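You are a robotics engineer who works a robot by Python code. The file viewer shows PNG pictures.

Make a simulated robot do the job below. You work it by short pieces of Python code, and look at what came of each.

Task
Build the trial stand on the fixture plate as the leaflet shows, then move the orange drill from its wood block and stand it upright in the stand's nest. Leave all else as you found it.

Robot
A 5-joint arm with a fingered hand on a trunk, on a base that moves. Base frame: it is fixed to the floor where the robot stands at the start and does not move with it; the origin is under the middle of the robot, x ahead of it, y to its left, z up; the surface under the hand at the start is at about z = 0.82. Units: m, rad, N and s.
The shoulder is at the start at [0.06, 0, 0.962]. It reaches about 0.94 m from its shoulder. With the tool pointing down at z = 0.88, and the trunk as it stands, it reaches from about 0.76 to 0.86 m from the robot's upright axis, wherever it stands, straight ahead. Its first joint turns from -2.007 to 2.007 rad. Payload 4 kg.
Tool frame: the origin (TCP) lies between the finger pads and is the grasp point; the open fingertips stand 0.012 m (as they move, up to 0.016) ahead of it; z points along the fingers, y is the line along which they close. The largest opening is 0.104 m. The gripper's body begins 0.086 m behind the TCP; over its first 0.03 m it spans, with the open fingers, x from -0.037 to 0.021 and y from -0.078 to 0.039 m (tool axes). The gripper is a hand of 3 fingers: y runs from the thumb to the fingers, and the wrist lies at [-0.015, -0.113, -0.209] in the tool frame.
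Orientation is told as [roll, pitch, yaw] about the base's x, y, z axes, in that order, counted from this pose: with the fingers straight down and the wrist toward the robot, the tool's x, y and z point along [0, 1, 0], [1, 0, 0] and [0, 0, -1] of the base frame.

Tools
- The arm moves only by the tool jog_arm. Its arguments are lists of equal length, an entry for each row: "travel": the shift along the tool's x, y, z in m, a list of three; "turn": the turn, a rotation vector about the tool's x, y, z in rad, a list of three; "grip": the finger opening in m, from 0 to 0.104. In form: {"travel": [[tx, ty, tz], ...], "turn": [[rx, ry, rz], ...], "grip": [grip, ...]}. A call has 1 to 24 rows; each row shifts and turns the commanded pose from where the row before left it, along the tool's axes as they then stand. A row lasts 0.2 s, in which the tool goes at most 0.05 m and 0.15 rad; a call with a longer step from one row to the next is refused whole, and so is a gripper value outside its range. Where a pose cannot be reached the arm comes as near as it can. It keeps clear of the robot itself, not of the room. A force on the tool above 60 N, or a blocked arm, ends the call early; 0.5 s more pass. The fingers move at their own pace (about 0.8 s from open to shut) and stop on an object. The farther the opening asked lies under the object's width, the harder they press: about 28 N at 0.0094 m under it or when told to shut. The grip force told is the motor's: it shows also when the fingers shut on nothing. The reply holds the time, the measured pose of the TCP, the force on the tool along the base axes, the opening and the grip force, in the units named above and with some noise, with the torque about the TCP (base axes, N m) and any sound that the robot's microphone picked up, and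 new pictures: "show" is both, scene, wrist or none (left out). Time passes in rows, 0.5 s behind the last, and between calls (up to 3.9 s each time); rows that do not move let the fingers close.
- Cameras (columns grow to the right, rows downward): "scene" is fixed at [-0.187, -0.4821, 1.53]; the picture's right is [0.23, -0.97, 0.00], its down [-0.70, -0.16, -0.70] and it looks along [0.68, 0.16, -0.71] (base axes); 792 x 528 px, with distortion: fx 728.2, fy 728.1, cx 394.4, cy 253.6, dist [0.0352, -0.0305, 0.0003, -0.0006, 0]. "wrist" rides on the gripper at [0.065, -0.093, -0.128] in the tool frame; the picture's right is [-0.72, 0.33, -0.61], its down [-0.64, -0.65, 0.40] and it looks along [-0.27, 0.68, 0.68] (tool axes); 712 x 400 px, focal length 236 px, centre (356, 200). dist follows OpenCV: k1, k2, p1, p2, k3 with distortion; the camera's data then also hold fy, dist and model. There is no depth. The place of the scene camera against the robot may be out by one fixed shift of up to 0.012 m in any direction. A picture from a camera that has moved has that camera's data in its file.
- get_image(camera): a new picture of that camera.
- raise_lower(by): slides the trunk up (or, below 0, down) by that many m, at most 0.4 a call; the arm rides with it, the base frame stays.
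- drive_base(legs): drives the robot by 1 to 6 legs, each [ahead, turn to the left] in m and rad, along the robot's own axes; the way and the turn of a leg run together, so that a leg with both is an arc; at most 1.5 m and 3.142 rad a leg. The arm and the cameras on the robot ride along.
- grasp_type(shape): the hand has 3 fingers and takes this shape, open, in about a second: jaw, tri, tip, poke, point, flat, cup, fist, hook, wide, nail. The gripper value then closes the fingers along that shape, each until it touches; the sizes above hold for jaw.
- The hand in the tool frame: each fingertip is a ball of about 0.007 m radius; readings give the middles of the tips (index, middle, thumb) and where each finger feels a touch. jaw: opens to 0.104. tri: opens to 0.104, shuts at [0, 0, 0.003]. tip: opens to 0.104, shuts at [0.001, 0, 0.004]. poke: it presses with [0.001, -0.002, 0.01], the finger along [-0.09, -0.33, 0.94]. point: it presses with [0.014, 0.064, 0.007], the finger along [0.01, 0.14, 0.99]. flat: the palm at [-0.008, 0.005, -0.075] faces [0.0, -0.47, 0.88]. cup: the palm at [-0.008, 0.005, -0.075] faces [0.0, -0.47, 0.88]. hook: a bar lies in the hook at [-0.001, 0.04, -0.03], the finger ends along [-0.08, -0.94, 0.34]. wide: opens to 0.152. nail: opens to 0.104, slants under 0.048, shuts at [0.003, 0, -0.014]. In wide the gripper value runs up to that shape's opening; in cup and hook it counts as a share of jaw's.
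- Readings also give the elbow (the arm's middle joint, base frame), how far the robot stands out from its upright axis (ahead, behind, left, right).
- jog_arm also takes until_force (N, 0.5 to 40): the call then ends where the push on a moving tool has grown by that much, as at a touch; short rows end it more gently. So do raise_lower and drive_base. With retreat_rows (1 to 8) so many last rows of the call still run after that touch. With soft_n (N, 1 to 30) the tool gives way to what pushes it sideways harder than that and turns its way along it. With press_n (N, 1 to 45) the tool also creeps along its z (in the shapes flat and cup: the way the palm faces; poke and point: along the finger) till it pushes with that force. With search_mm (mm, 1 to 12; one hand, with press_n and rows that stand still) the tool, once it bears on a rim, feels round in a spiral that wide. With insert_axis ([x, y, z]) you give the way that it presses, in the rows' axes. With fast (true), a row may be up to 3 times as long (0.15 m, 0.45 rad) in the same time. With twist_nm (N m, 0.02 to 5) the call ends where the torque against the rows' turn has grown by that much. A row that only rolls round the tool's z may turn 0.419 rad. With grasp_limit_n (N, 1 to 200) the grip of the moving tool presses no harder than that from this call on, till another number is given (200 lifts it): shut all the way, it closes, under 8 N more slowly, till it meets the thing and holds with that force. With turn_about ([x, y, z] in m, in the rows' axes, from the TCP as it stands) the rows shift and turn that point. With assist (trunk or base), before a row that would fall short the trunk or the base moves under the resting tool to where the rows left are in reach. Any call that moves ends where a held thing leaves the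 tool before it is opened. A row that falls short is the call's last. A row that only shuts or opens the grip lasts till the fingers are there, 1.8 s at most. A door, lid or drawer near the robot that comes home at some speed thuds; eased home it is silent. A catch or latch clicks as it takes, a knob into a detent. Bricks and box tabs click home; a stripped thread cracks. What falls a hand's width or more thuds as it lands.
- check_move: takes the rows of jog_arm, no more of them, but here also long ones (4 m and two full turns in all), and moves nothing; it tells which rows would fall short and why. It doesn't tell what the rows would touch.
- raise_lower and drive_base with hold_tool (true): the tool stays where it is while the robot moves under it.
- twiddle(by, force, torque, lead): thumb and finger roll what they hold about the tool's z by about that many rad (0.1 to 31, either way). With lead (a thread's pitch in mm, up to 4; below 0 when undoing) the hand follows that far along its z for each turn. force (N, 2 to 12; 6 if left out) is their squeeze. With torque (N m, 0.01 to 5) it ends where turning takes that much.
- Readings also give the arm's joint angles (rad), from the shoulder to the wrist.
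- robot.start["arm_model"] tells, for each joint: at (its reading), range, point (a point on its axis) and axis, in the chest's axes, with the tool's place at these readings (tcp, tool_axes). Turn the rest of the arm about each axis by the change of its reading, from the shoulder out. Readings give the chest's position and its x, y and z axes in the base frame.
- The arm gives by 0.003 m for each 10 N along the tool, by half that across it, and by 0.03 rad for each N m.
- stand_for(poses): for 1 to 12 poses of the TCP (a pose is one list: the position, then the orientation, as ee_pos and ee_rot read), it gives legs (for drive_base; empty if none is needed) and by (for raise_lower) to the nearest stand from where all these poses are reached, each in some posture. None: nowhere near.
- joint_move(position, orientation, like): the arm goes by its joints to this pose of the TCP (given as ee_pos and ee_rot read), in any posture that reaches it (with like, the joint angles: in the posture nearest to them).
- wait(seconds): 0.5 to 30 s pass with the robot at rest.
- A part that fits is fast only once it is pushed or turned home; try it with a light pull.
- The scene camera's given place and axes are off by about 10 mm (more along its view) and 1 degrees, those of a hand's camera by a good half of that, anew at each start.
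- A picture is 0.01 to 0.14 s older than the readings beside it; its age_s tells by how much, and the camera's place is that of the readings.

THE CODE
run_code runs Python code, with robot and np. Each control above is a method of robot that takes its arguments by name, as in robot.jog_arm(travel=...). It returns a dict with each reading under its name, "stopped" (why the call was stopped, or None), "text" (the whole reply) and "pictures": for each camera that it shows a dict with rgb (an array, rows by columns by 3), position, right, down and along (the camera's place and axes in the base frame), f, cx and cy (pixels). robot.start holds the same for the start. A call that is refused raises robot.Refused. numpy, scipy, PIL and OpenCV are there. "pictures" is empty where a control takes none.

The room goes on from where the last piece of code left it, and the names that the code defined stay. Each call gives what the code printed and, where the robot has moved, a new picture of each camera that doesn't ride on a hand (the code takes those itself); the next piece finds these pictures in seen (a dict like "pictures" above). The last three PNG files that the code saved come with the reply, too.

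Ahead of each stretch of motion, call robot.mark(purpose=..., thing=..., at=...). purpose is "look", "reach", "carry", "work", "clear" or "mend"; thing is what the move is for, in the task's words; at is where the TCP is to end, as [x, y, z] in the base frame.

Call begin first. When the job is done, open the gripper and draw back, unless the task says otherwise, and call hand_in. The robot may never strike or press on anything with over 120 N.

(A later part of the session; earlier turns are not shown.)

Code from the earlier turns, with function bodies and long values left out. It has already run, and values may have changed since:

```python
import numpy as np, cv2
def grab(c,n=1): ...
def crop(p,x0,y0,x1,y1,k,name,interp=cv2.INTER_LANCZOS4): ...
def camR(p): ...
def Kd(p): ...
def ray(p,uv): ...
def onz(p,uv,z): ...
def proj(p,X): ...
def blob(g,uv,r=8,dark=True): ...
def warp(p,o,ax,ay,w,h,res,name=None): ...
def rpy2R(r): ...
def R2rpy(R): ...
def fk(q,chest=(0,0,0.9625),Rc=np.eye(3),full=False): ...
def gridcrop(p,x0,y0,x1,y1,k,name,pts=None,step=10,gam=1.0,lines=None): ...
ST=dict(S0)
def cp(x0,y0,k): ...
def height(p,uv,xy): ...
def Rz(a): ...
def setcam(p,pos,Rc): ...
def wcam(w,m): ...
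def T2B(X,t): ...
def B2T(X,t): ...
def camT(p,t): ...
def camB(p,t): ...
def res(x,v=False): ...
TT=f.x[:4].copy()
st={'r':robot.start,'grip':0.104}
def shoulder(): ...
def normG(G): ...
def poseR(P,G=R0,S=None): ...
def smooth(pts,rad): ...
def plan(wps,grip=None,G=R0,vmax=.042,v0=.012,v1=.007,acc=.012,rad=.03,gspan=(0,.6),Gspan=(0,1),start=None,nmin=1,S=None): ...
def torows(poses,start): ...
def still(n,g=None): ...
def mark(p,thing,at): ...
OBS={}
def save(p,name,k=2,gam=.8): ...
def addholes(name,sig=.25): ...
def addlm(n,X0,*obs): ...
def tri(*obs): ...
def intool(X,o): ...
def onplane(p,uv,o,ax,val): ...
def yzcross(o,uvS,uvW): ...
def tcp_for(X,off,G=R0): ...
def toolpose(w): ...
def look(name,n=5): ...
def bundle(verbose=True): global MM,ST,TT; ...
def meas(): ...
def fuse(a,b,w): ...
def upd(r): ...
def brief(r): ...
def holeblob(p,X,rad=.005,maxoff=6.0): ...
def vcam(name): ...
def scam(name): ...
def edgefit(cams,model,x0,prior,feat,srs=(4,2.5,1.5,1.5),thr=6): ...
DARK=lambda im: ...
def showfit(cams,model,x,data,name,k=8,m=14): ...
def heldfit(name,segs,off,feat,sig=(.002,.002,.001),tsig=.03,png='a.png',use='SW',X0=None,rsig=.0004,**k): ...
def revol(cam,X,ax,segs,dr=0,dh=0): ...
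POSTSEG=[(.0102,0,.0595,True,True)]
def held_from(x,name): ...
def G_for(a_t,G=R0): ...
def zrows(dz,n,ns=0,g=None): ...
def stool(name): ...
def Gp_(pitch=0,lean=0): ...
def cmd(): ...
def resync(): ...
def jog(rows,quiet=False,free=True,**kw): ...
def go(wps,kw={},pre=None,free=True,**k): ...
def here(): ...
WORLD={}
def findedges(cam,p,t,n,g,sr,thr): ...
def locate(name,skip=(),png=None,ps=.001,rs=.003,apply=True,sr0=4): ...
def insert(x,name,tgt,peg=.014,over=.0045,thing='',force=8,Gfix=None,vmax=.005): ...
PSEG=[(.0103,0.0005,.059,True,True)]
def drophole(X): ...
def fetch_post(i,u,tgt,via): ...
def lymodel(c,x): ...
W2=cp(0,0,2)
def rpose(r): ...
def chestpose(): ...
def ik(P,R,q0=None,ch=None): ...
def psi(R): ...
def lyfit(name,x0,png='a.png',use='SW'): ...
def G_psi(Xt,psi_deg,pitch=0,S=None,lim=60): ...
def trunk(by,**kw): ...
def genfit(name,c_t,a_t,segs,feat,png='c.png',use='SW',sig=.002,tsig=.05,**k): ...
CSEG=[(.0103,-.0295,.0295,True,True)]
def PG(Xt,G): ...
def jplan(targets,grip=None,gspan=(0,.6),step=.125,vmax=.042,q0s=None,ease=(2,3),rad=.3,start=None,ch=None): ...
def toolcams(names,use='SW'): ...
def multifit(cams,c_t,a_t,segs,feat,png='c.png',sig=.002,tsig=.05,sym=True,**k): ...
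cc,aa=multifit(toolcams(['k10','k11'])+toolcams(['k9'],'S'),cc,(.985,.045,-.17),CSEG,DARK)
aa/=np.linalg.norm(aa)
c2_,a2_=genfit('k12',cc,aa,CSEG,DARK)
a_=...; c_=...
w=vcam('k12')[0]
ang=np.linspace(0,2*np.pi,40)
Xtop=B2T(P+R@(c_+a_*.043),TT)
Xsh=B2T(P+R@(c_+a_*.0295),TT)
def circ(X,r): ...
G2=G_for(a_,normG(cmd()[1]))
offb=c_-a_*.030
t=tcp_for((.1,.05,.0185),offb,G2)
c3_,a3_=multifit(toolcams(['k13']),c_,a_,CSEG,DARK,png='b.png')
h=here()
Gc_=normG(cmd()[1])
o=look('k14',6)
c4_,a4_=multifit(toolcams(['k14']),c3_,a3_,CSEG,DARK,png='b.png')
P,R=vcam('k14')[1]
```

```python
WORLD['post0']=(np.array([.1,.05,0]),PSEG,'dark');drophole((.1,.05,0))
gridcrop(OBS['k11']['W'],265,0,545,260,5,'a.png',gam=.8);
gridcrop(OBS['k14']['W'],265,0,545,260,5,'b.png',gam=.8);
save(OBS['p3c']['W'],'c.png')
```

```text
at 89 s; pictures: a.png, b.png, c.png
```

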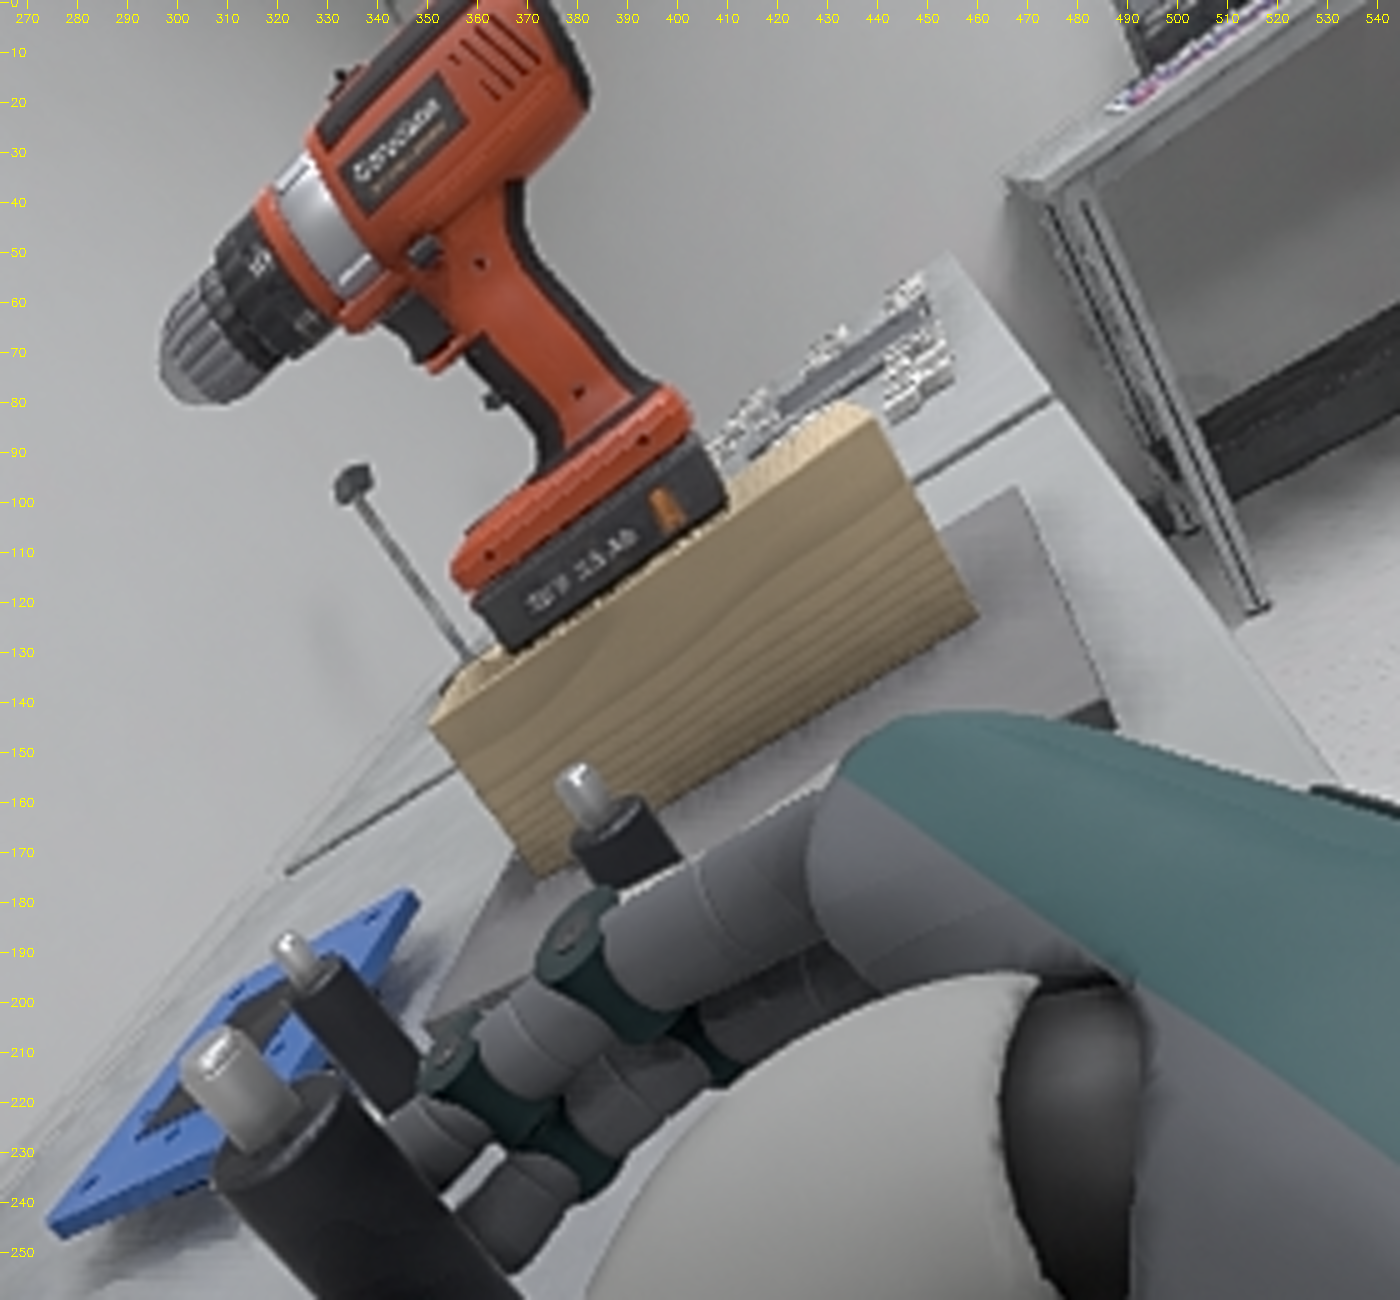

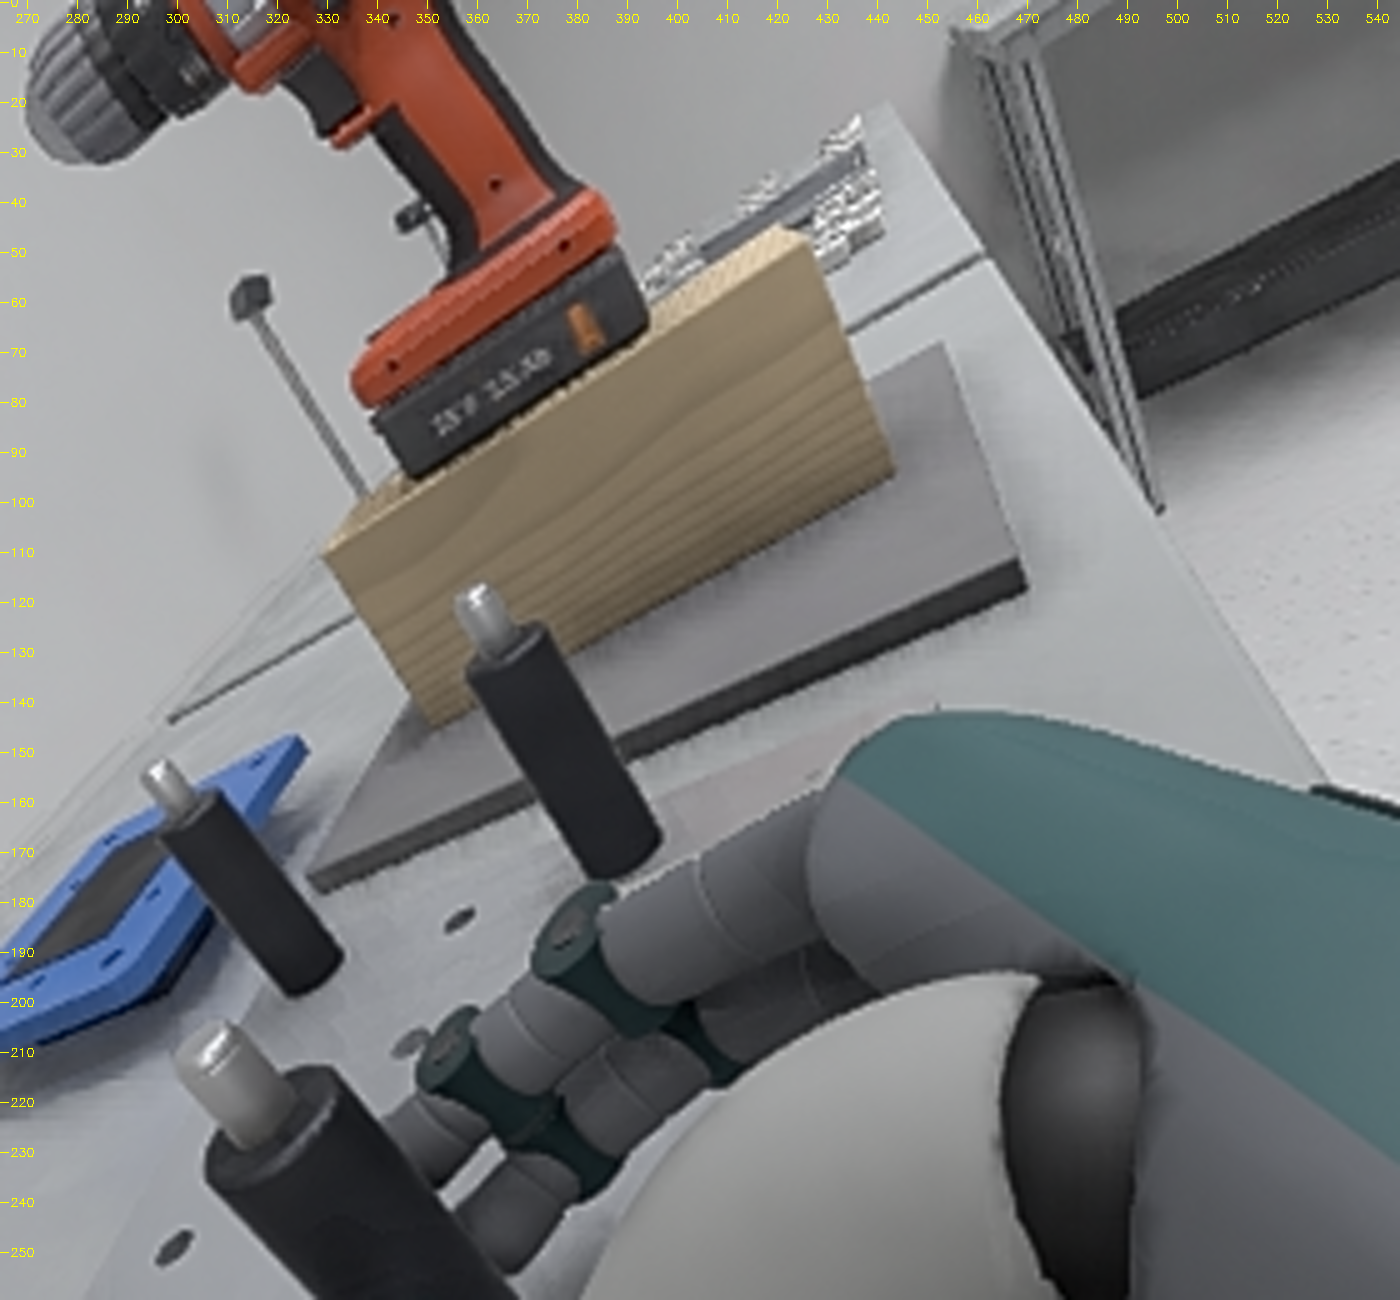

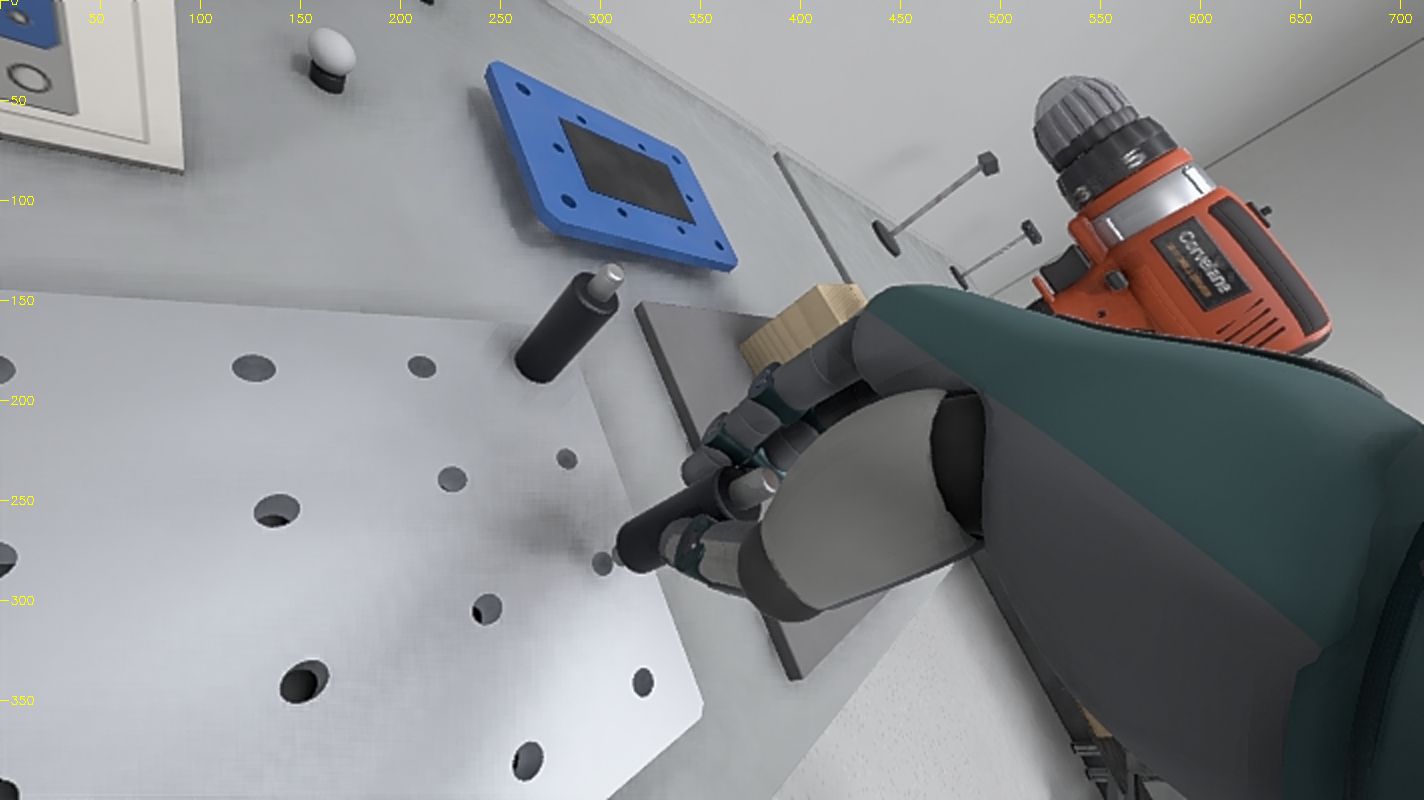

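```python
K1=cp(265,0,5);w11=vcam('k11')[0];w14=vcam('k14')[0];w3=vcam('p3c')[0];w4=vcam('p4d')[0]
def tr(n,*obs):
    X=tri(*obs);print(n,X,[np.linalg.norm(proj(c,X)-uv).round(1) for c,uv in obs]);return X
tr('mat far-left top',(w14,K1(307,876)),(w3,W2(641,303)),(ST,(719,395)))
tr('mat near-left top',(w14,K1(1020,559)),(w3,W2(804,678)),(w11,K1(1106,700)))
print('mat near right',onz(w14,K1(942,343),-.012),onz(w11,K1(1017,487),-.012))
tr('block far-left bottom',(w14,K1(433,730)),(w3,W2(741,345)),(w11,K1(538,877)))
tr('block far-left top',(w14,K1(323,553)),(w3,W2(818,287)),(w11,K1(429,724)))
tr('block near-left bottom',(w14,K1(896,468)),(w4,W2(950,741)),(w11,K1(980,616)))
tr('block near-left top',(w14,K1(812,243)),(w4,W2(1096,751)),(w11,K1(879,420)))
tr('drill switch',(w11,K1(428,250)),(w3,W2(1116,280)))
tr('drill screw',(w11,K1(481,262)),(w3,W2(1102,313)),(w14,K1(394,19)))
tr('chuck',(w11,K1(200,362)),(w3,W2(1074,115)),(w4,W2(1268,285)),(w14,K1(70,118)))
tr('label c',(w11,K1(402,143)),(w3,W2(1203,268)))
tr('rear top',(w11,K1(590,100)),(w3,W2(1312,352)))
tr('top switch',(w11,K1(343,76)),(w3,W2(1266,210)))
for n,uv in [('batt front bottom',(512,655)),('batt rear bottom',(728,505)),('batt front top',(470,598)),('batt rear top',(695,432)),('foot front',(450,575)),('foot rear',(690,410))]:
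    v=ray(w11,K1(*uv))[0];oo=w11['position'];print(n,[(oo+v*(u-oo[0])/v[0]).round(4) for u in(.44,.45)])
print('seam',onz(w11,K1(288,874),-.022),onz(w11,K1(1055,400),-.022),'table2 end',onz(w11,K1(948,252),-.022))
print('other table leg',onz(w11,K1(1262,608),-.84),onz(w11,K1(1188,532),-.84))
Bc=cp(610,200,6)
bh={}
for n,a,b,c in [('FL',(525,770),(568,201),(661,328)),('BL',(700,457),(523,90),(624,196)),('yL',(666,633),(558,148),(655,262)),('yFL',(770,868),(622,212),(714,329)),('yBL',(919,573),(581,120),(680,220))]:
    bh[n]=tr(n,(ST,Bc(*a)),(w3,W2(*b)),(w4,W2(*c)))
for n,b,c in [('BR',(676,159),(772,248)),('yR',(689,198),(783,296)),('yBR',(641,147),(738,240)),('yFR',(681,230),(773,339))]: print(n,onz(w3,W2(*b),bh['FL'][2]),onz(w4,W2(*c),bh['FL'][2]))
print('FR',onz(w3,W2(719,245),bh['FL'][2]))
gridcrop(w4,280,70,420,200,9,'a.png',gam=.7);gridcrop(w3,230,20,380,150,9,'b.png',gam=.7);
```

```text
mat far-left top [ 0.3566  0.2093 -0.0136] [np.float64(0.2), np.float64(0.4), np.float64(0.4)]
mat near-left top [ 0.3584 -0.05   -0.014 ] [np.float64(0.1), np.float64(0.5), np.float64(0.4)]
mat near right [ 0.6285 -0.0493 -0.012 ] [ 0.6294 -0.0496 -0.012 ]
block far-left bottom [ 0.4479  0.1755 -0.0111] [np.float64(0.5), np.float64(0.5), np.float64(0.3)]
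block far-left top [0.4408 0.1711 0.0729] [np.float64(0.2), np.float64(0.3), np.float64(0.2)]
block near-left bottom [ 0.4746 -0.023  -0.0096] [np.float64(0.4), np.float64(0.1), np.float64(0.4)]
block near-left top [ 0.4787 -0.0238  0.0711] [np.float64(0.8), np.float64(3.3), np.float64(1.0)]
drill switch [0.4819 0.0801 0.2097] [np.float64(0.1), np.float64(0.2)]
drill screw [0.4894 0.0681 0.1958] [np.float64(0.0), np.float64(0.4), np.float64(0.3)]
chuck [0.4758 0.1773 0.2357] [np.float64(0.4), np.float64(4.6), np.float64(3.8), np.float64(1.8)]
label c [0.4658 0.0637 0.2373] [np.float64(0.3), np.float64(0.5)]
rear top [0.4522 0.0078 0.225 ] [np.float64(14.6), np.float64(32.8)]
top switch [0.5008 0.0781 0.2738] [np.float64(0.5), np.float64(0.9)]
batt front bottom [array([0.44  , 0.124 , 0.0778]), array([0.45  , 0.1281, 0.0765])]
batt rear bottom [array([0.44  , 0.0272, 0.0794]), array([0.45  , 0.0291, 0.0781])]
batt front top [array([0.44  , 0.1251, 0.1047]), array([0.45  , 0.1292, 0.104 ])]
batt rear top [array([0.44  , 0.0245, 0.1058]), array([0.45  , 0.0264, 0.1051])]
foot front [array([0.44  , 0.1265, 0.116 ]), array([0.45  , 0.1307, 0.1155])]
foot rear [array([0.44  , 0.0224, 0.1126]), array([0.45  , 0.0242, 0.112 ])]
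seam [ 0.8176  0.5616 -0.022 ] [ 0.8082 -0.0824 -0.022 ] table2 end [ 2.1968 -0.0824 -0.022 ]
other table leg [ 2.4019 -0.2764 -0.84  ] [ 2.9751 -0.2637 -0.84  ]
FL [0.3052 0.2655 0.0086] [np.float64(0.1), np.float64(0.3), np.float64(0.3)]
BL [0.3053 0.3658 0.0081] [np.float64(0.4), np.float64(0.7), np.float64(0.3)]
yL [0.3153 0.3155 0.0084] [np.float64(0.1), np.float64(0.3), np.float64(0.3)]
yFL [0.3503 0.2704 0.0085] [np.float64(0.2), np.float64(0.2), np.float64(0.3)]
yBL [0.3505 0.3609 0.0083] [np.float64(0.2), np.float64(0.5), np.float64(0.5)]
BR [0.4546 0.3655 0.0086] [0.4562 0.3667 0.0086]
yR [0.4443 0.315  0.0086] [0.4454 0.3149 0.0086]
yBR [0.4091 0.3593 0.0086] [0.4113 0.3618 0.0086]
yFR [0.4099 0.2699 0.0086] [0.4109 0.2702 0.0086]
FR [0.4552 0.2654 0.0086]
at 89 s; pictures: a.png, b.png
```

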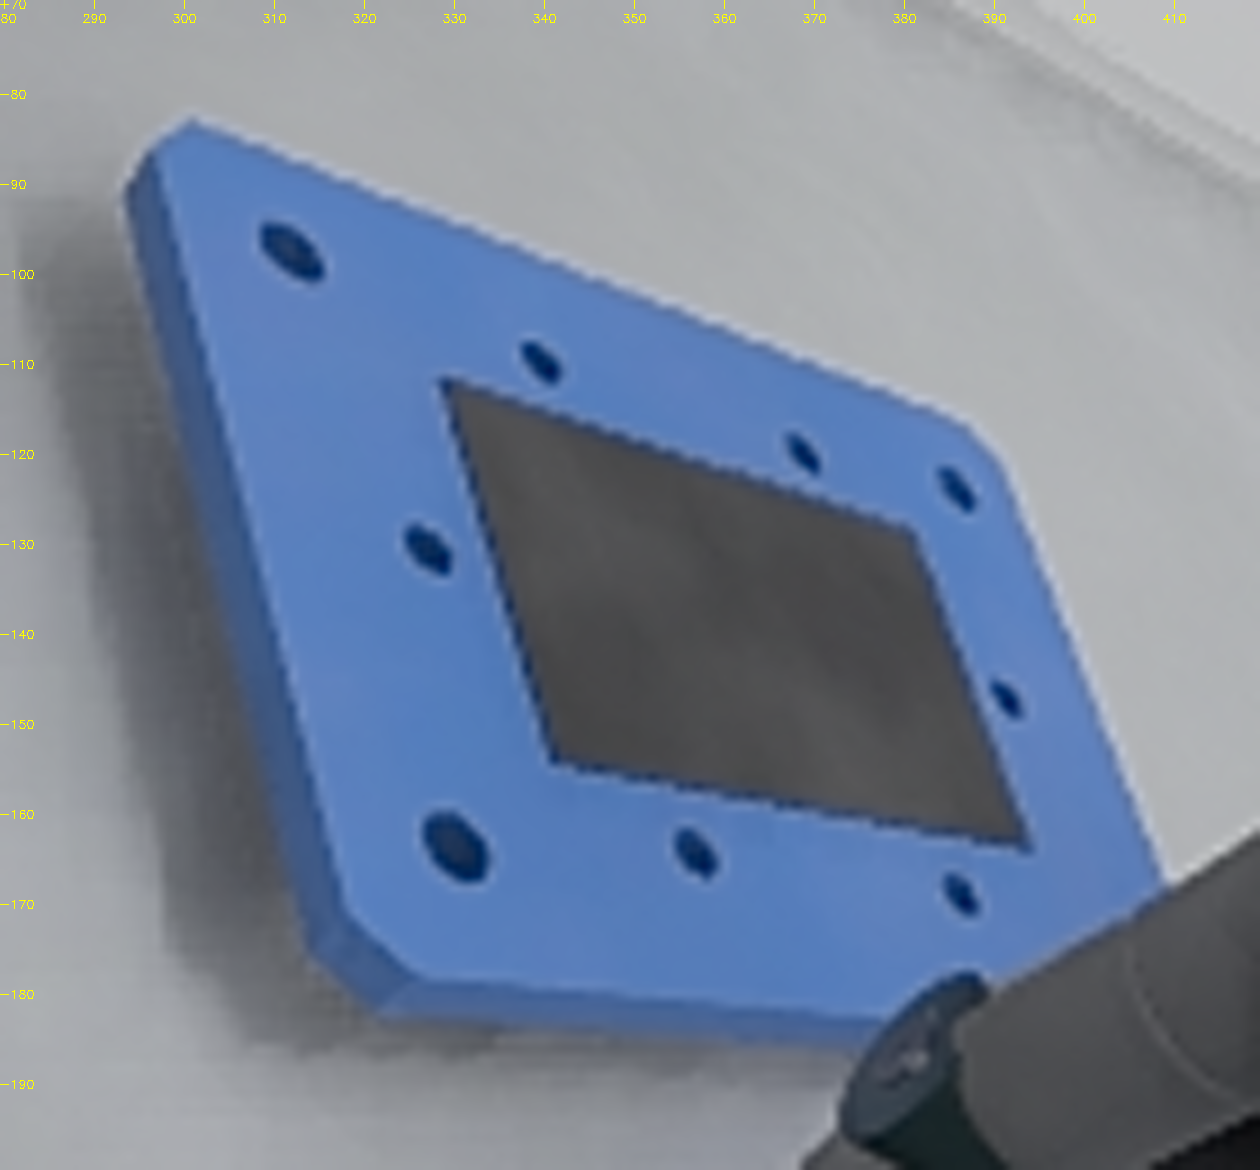

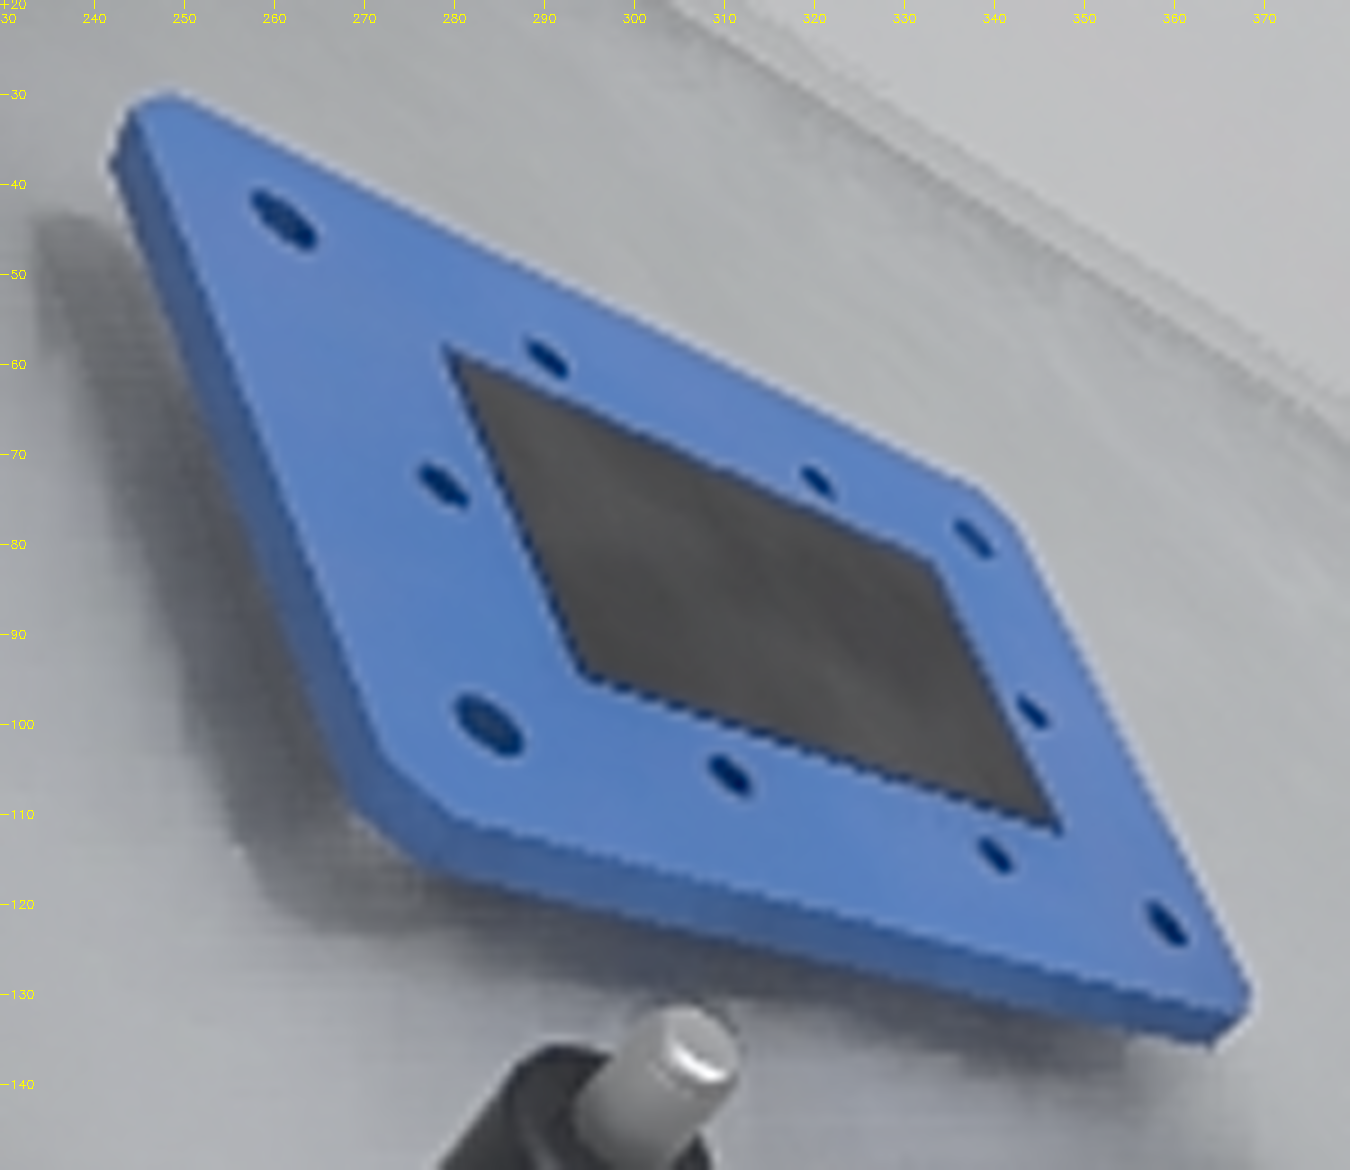

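```python
w0=vcam('start')[0];S0c=scam('start')
gridcrop(S0c,0,0,240,300,4,'a.png',gam=.45,step=20);gridcrop(w0,0,0,320,200,4,'b.png',gam=.45,step=20);gridcrop(S0c,60,260,240,500,4,'c.png',gam=.6,step=20);
D1=cp(280,70,9);D2=cp(230,20,9);zt=.0085
for n,uv in [('a',(160,148)),('b',(193,120)),('c',(345,905)),('d',(420,975)),('e',(970,428)),('f',(1000,458))]: print(n,onz(w4,D1(*uv),zt)-[.3803,.3156,0])
print(height(w4,D1(378,1018),onz(w4,D1(420,975),zt)),height(w4,D1(305,948),onz(w4,D1(345,905),zt)))
for uv in [(443,380),(913,528),(1032,852),(553,762)]: print('pad',onz(w4,D1(*uv),zt+.001)-[.3803,.3156,0])
for uv in [(420,800),(398,763),(628,381),(675,376),(1090,1128)]: print('scene',onz(ST,Bc(*uv),zt)-[.3803,.3156,0])
print(height(ST,Bc(408,838),onz(ST,Bc(420,800),zt)))
```

```text
a [-0.0936  0.0621  0.0085]
b [-0.0864  0.0706  0.0085]
c [-0.0949 -0.0608  0.0085]
d [-0.0862 -0.0699  0.0085]
e [0.0894 0.0698 0.0085]
f [0.0963 0.0643 0.0085]
(np.float64(-0.0022118093868507827), np.float64(0.0006247830178244013)) (np.float64(-0.0018876831022279772), np.float64(0.0004510872709302136))
pad [-0.053   0.0336  0.0095]
pad [0.055  0.0352 0.0095]
pad [ 0.0546 -0.0341  0.0095]
pad [-0.0537 -0.0338  0.0095]
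scene [-0.0886 -0.0688  0.0085]
scene [-0.0953 -0.0627  0.0085]
scene [-0.0944  0.0626  0.0085]
scene [-0.087   0.0698  0.0085]
scene [ 0.0342 -0.069   0.0085]
(np.float64(-0.002692423108949238), np.float64(0.0009445769650406815))
at 89 s; pictures: a.png, b.png, c.png
```

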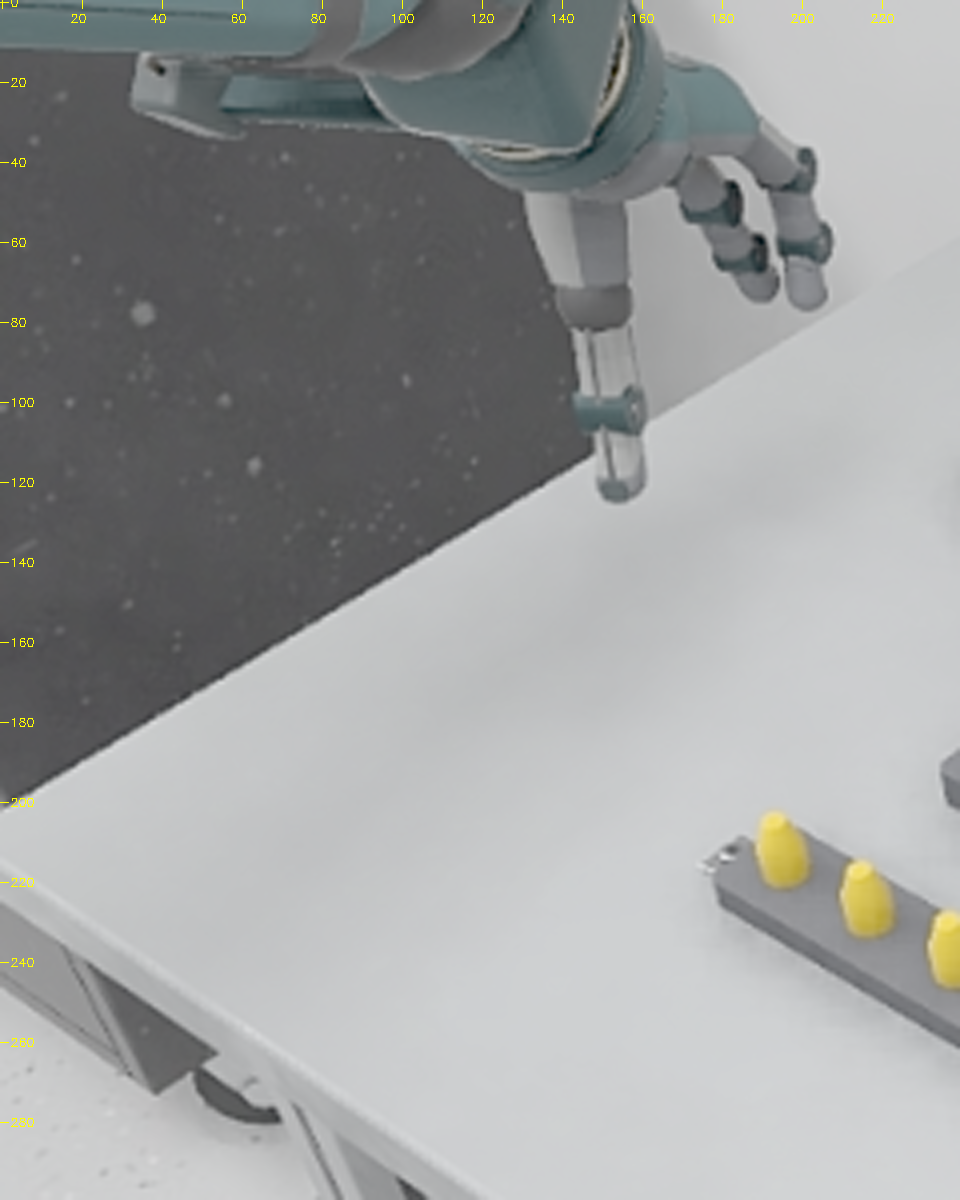

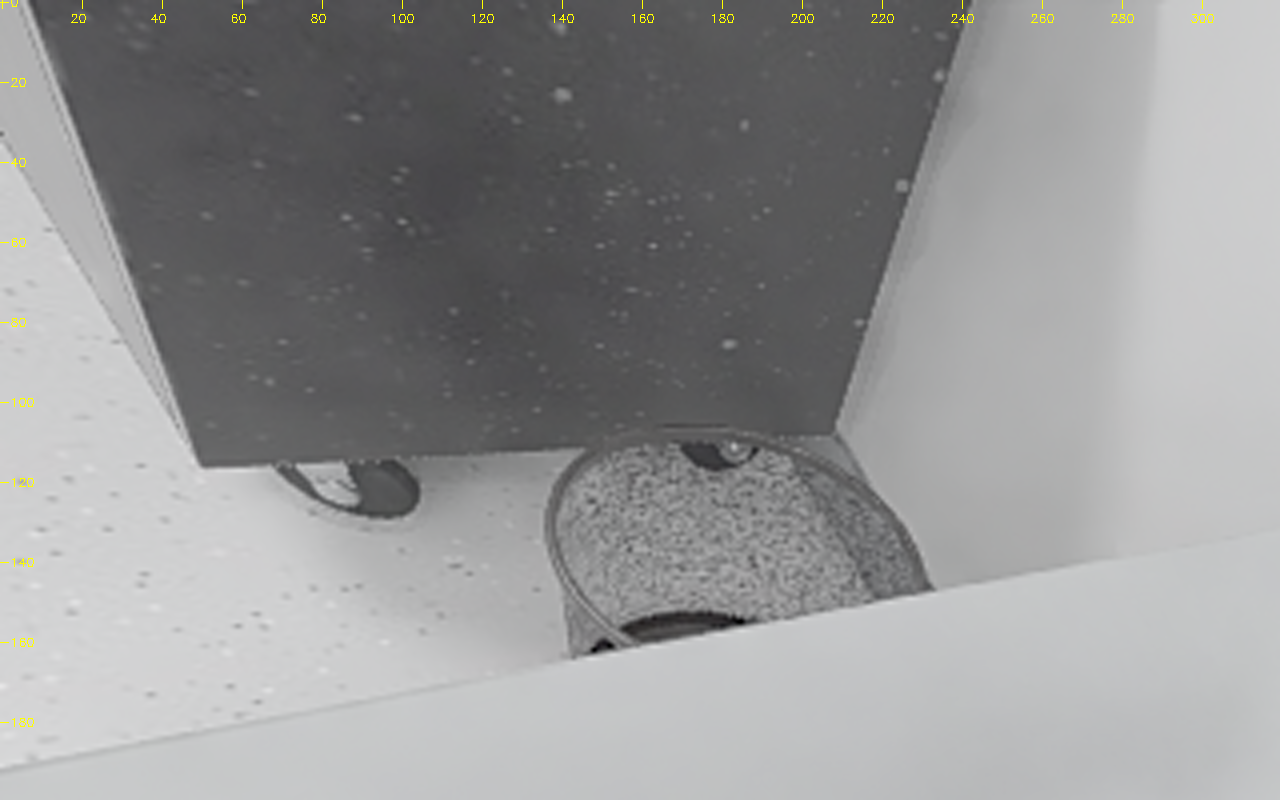

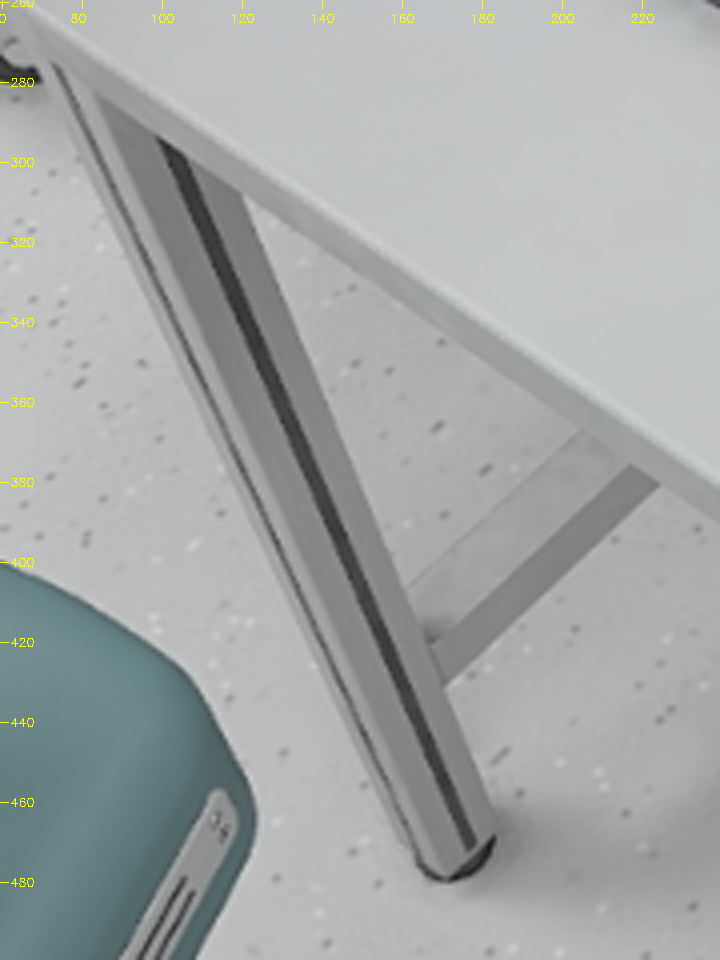

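```python
tr('cabinet corner',(ST,(38.5,273)),(w0,(50,116)))
tr('speck',(ST,(35.3,77.8)),(w0,(140,23)))
print('leg',onz(ST,(171,478.5),-.825),onz(ST,(183.5,468),-.825),onz(ST,(159,468),-.825))
print('table edge',[onz(ST,uv,-.022) for uv in [(2,216.5),(120,297),(240,379),(440,516)]],'left',[onz(ST,uv,-.022) for uv in [(0,201),(147,113)]])
print('robot',B2T(st['r']['chest position'],TT),st['r']['robot x, y, heading'],st['r']['stands out'])
v=ray(w0,(8,0))[0];oo=w0['position'];print([(oo+v*(u-oo[0])/v[0]).round(3) for u in(-1.1,-1.15)])
```

```text
cabinet corner [-1.1412  0.1287 -0.7204] [np.float64(0.1), np.float64(0.0)]
speck [-0.6718  0.1185  0.0425] [np.float64(14.5), np.float64(37.3)]
leg [-0.5012 -0.0334 -0.825 ] [-0.4978 -0.0005 -0.825 ] [-0.5412 -0.032  -0.825 ]
table edge [array([-0.5332, -0.0833, -0.022 ]), array([-0.2898, -0.0834, -0.022 ]), array([-0.0853, -0.0832, -0.022 ]), array([ 0.1843, -0.0823, -0.022 ])] left [array([-0.5633, -0.0663, -0.022 ]), array([-0.5633,  0.1954, -0.022 ])]
robot [-0.1749 -0.3734  0.2682] [0.0044, 0.0032, -0.005] [0.304, 0.286, 0.326, 0.449]
[array([-1.1  ,  0.124, -0.323]), array([-1.15 ,  0.13 , -0.364])]
at 89 s; pictures: none, as the robot has not moved
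```

```python
st['cmd']=(vcam('k14')[1][0]-[0,0,.001],cmd()[1])
mark('clear','black post',(.15,0,.15))
r=jog(still(1,.042),free=False,quiet=True)
h=here();Gc_=normG(cmd()[1]);GD=Gp_(0,np.radians(-8))
rows,poses=jplan([PG(h+[0,-.004,.085],Gc_),PG((.15,-.02,.15),GD)],q0s=[None,[1.2,0,0,2.4,0,0,-.2]],rad=.10,grip=.08,gspan=(.5,1))
POSTS=[(.1,.05),(.1,.15),(.25,.05),(.25,.15)]
for p,R in poses:
    ds=[]
    for f_ in [(-.021,.052,-.036),(-.009,.028,.004),(0,-.028,.003),(-.028,.03,-.085)]:
        X=B2T(p+R@np.array(f_),TT);ds.append(min(np.linalg.norm(X-[a,b,min(X[2],.074)]) for a,b in POSTS))
    print(B2T(p,TT),np.round(ds,3))
```

```text
Traceback (most recent call last):
  File "code63", line 6, in <module>
    rows,poses=jplan([PG(h+[0,-.004,.085],Gc_),PG((.15,-.02,.15),GD)],q0s=[None,[1.2,0,0,2.4,0,0,-.2]],rad=.10,grip=.08,gspan=(.5,1))
               ~~~~~^^^^^^^^^^^^^^^^^^^^^^^^^^^^^^^^^^^^^^^^^^^^^^^^^^^^^^^^^^^^^^^^^^^^^^^^^^^^^^^^^^^^^^^^^^^^^^^^^^^^^^^^^^^^^^^^^
  File "code53", line 6, in jplan
    q,e=ik(P,R,q if (q0s is None or q0s[i] is None) else q0s[i],ch);assert e<.001,('unreachable',i,e,q);qs.append(q)
                                                                           ^^^^^^
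AssertionError: ('unreachable', 0, np.float64(0.010317879642555837), array([ 1.1684,  0.6982,  0.    ,  2.5656,  0.    , -1.4841,  1.4213]))
at 90 s; pictures: scene
```

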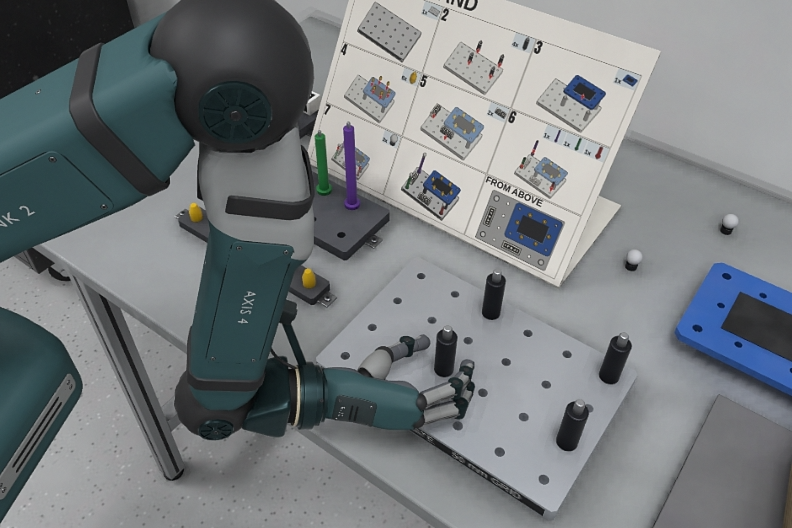

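```python
POSTS=[(.1,.05),(.1,.15),(.25,.05),(.25,.15)]
rows,poses=jplan([PG(h+[0,0,.05],Gc_),PG(h+[.012,.014,.09],Gp_(-.03,1.36)),PG((.19,.0,.16),GD)],q0s=[None,None,[1.2,0,0,2.4,0,0,-.2]],rad=.10,grip=.08,gspan=(.5,1))
dm=[]
for p,R in poses:
    ds=[]
    for f_ in [(-.021,.052,-.036),(-.009,.028,.004),(0,-.028,.003),(-.028,.03,-.085)]:
        X=B2T(p+R@np.array(f_),TT);ds.append(min(np.linalg.norm(X-[a,b,min(X[2],.074)]) for a,b in POSTS))
    print(B2T(p,TT),np.round(ds,3),ik(p,R)[0][3].round(2))
```

```text
[0.1008 0.0446 0.0451] [0.07  0.029 0.027 0.1  ] 2.48
[0.1028 0.0469 0.082 ] [0.07  0.031 0.026 0.098] 2.53
[0.116  0.06   0.1138] [0.08  0.055 0.042 0.097] 2.52
[0.1268 0.0655 0.1078] [0.086 0.063 0.036 0.099] 2.49
[0.1368 0.0692 0.1023] [0.076 0.072 0.034 0.104] 2.46
[0.1461 0.0713 0.0981] [0.068 0.08  0.035 0.11 ] 2.44
[0.1547 0.0718 0.0954] [0.062 0.071 0.038 0.11 ] 2.41
[0.1625 0.0707 0.0943] [0.059 0.064 0.042 0.107] 2.38
[0.1695 0.068  0.0948] [0.059 0.058 0.047 0.108] 2.35
[0.1756 0.0638 0.0971] [0.062 0.053 0.052 0.11 ] 2.33
[0.1807 0.0581 0.1012] [0.068 0.05  0.058 0.116] 2.3
[0.1849 0.0509 0.107 ] [0.075 0.05  0.066 0.123] 2.27
[0.188  0.0424 0.1148] [0.084 0.053 0.075 0.133] 2.24
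[0.19   0.0327 0.1243] [0.094 0.06  0.087 0.144] 2.21
[0.191  0.0218 0.1356] [0.105 0.071 0.101 0.156] 2.19
[0.1909 0.011  0.1475] [0.116 0.083 0.115 0.168] 2.16
[0.1904 0.0035 0.156 ] [0.124 0.092 0.126 0.177] 2.14
[0.19 0.   0.16] [0.127 0.097 0.131 0.18 ] 2.14
at 90 s; pictures: none, as the robot has not moved
```

```python
rows,poses=jplan([PG(h+[0,0,.05],Gc_),PG(h+[.012,.014,.092],Gp_(-.03,1.36)),PG((.16,-.025,.18),GD)],q0s=[None,None,[1.2,0,0,2.4,0,0,-.2]],rad=.10,grip=.104,gspan=(.5,1))
r=jog(rows)
def base_pose():
    r=st['r'];c=B2T(r['chest position'],TT);x=np.array(r['chest axes'][0])@Rz(TT[3]);return c[:2],np.degrees(np.arctan2(-x[0],x[1]))
print(base_pose(),r['stands out'])
o=look('d0');locate('d0',png='a.png')
for i,(a,b) in enumerate(POSTS): heldfit('d0',POSTSEG,None,DARK,X0=(a,b,.0007),png='b.png')
```

```text
t 94.1 stop None T [ 0.1579 -0.0244  0.1804] tilt [-0.135 -0.001] F [0.7, -0.3, 0.2] w 0.0979 0.0
    meas-plan [-2.5  0.7  0.5] [ 0.002 -0.008 -0.006]
(array([-0.175 , -0.3735]), np.float64(22.661095583033475)) [0.286, 0.286, 0.326, 0.515]
locate d0 dT mm [-0.  -0.6  0.9] rot [ 0.0012 -0.0021 -0.001 ] edges 249 / 326 holes 20 0.07 TCP [ 0.1579 -0.025   0.1813]
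fit [ 0.0996  0.0502  0.0009  0.0014 -0.0014  0.0006 -0.001 ] sd [0.0001 0.0001 0.0003 0.0021 0.0033] in tool [0.1165 0.0178 0.1664] n [81, 82]
fit [ 0.1003  0.1502  0.0012 -0.0008 -0.0062  0.0005 -0.0013] sd [0.0001 0.0002 0.0003 0.0028 0.0076] in tool [0.1813 0.0934 0.1576] n [56, 82]
fit [ 0.2496  0.0502  0.0011  0.0005  0.0002  0.0005 -0.0016] sd [0.0001 0.0001 0.0003 0.0025 0.004 ] in tool [0.0048 0.1169 0.1813] n [80, 82]
fit [ 0.2503  0.1505  0.0006 -0.     -0.0034  0.0005 -0.0011] sd [0.0001 0.0002 0.0003 0.0026 0.0054] in tool [0.07   0.1927 0.1731] n [81, 81]
at 94 s; pictures: scene, a.png, b.png
```

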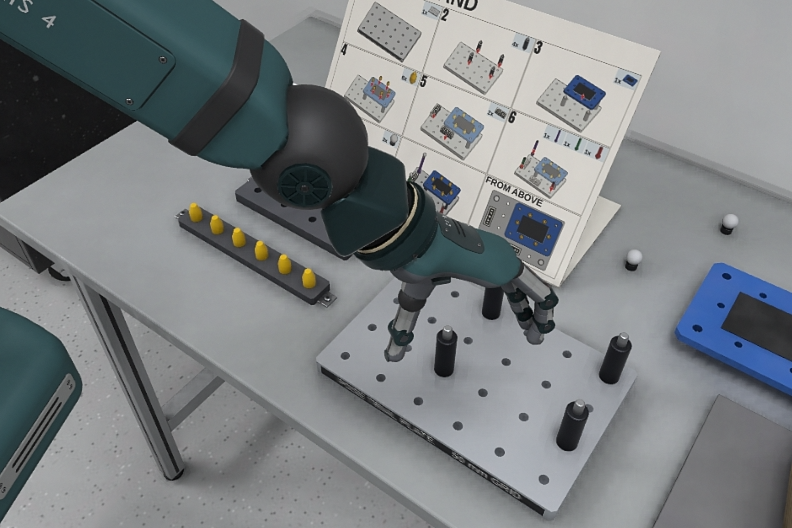

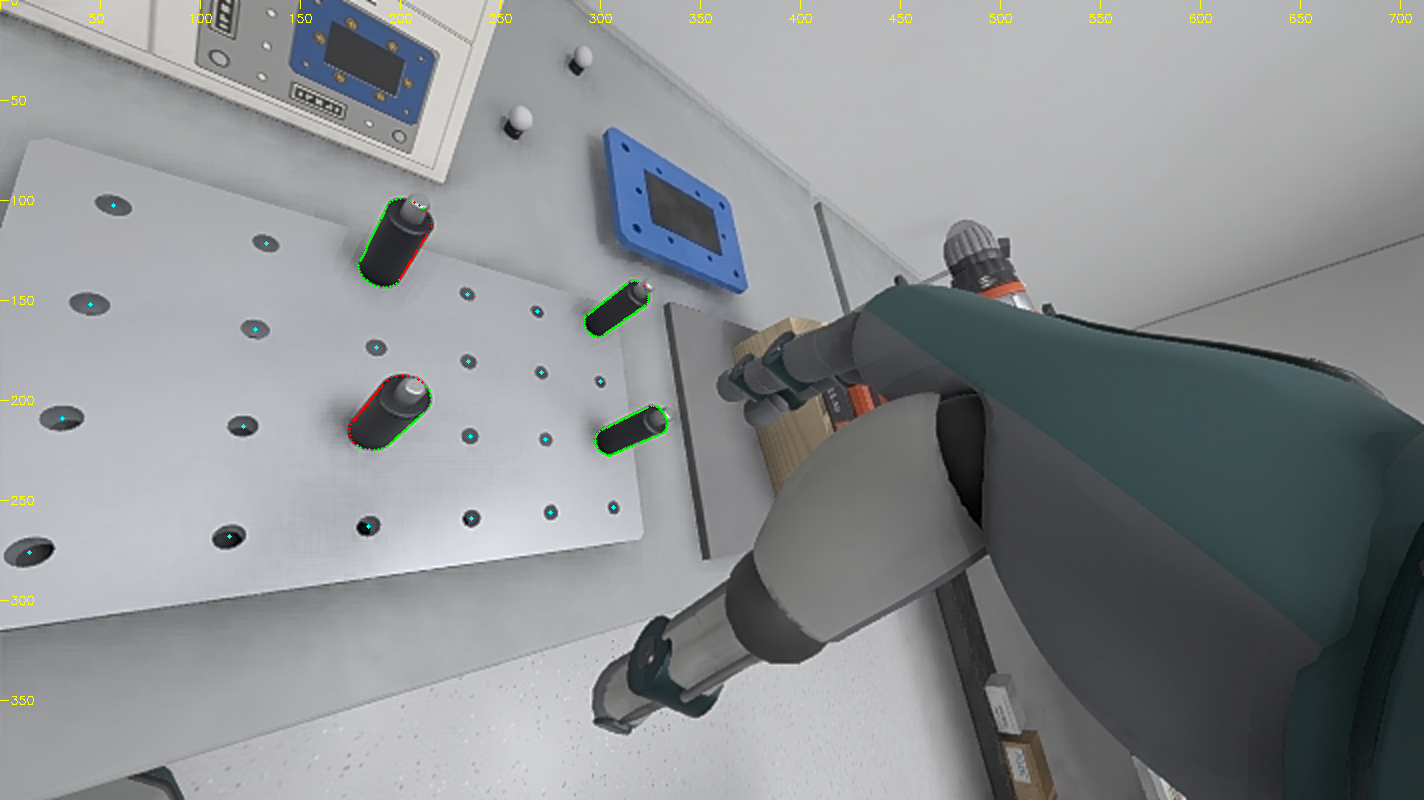

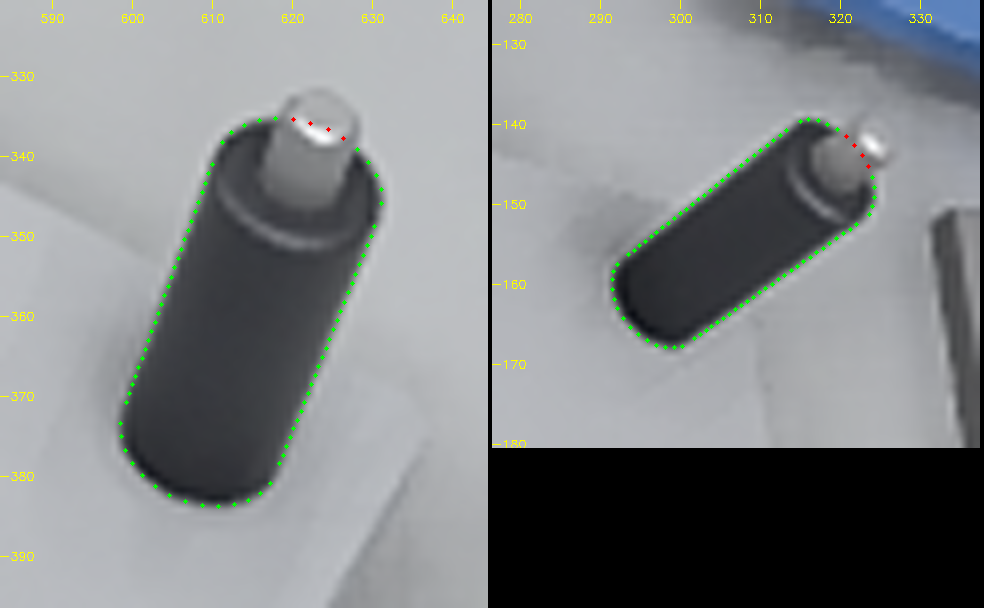

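```python
def drive(legs,**kw):
    P,R=cmd();c0,Rc0=chestpose();r=upd(robot.drive_base(legs=legs,**kw));c1,Rc1=chestpose();m=meas()
    pr=(c1+Rc1@Rc0.T@(P-c0),Rc1@Rc0.T@R)
    st['cmd']=fuse(pr,m,.5) if np.linalg.norm(pr[0]-m[0])<.004 else m
    brief(r);print('base',base_pose(),'shoulder',B2T(shoulder(),TT));return r
mark('reach','blue deck',(.380,.3156,.0))
r=drive([[0,np.radians(86.5-base_pose()[1])],[-.49,0]])
p=r['pictures']['scene'];print(p['position'],p['along'])
o=look('d1');save(o['W'],'a.png')
```

```text
t 99.8 stop None T [0.1433 0.0471 0.1804] tilt [-0.138 -0.002] F [0.3, -0.6, 0.1] w 0.0979 0.1
base (array([ 0.3107, -0.4063]), np.float64(86.54445928506195)) shoulder [ 0.2508 -0.4026  0.2679]
[-0.187  -0.4821  1.53  ] [ 0.682   0.1578 -0.7141]
at 103 s; pictures: scene, a.png
```

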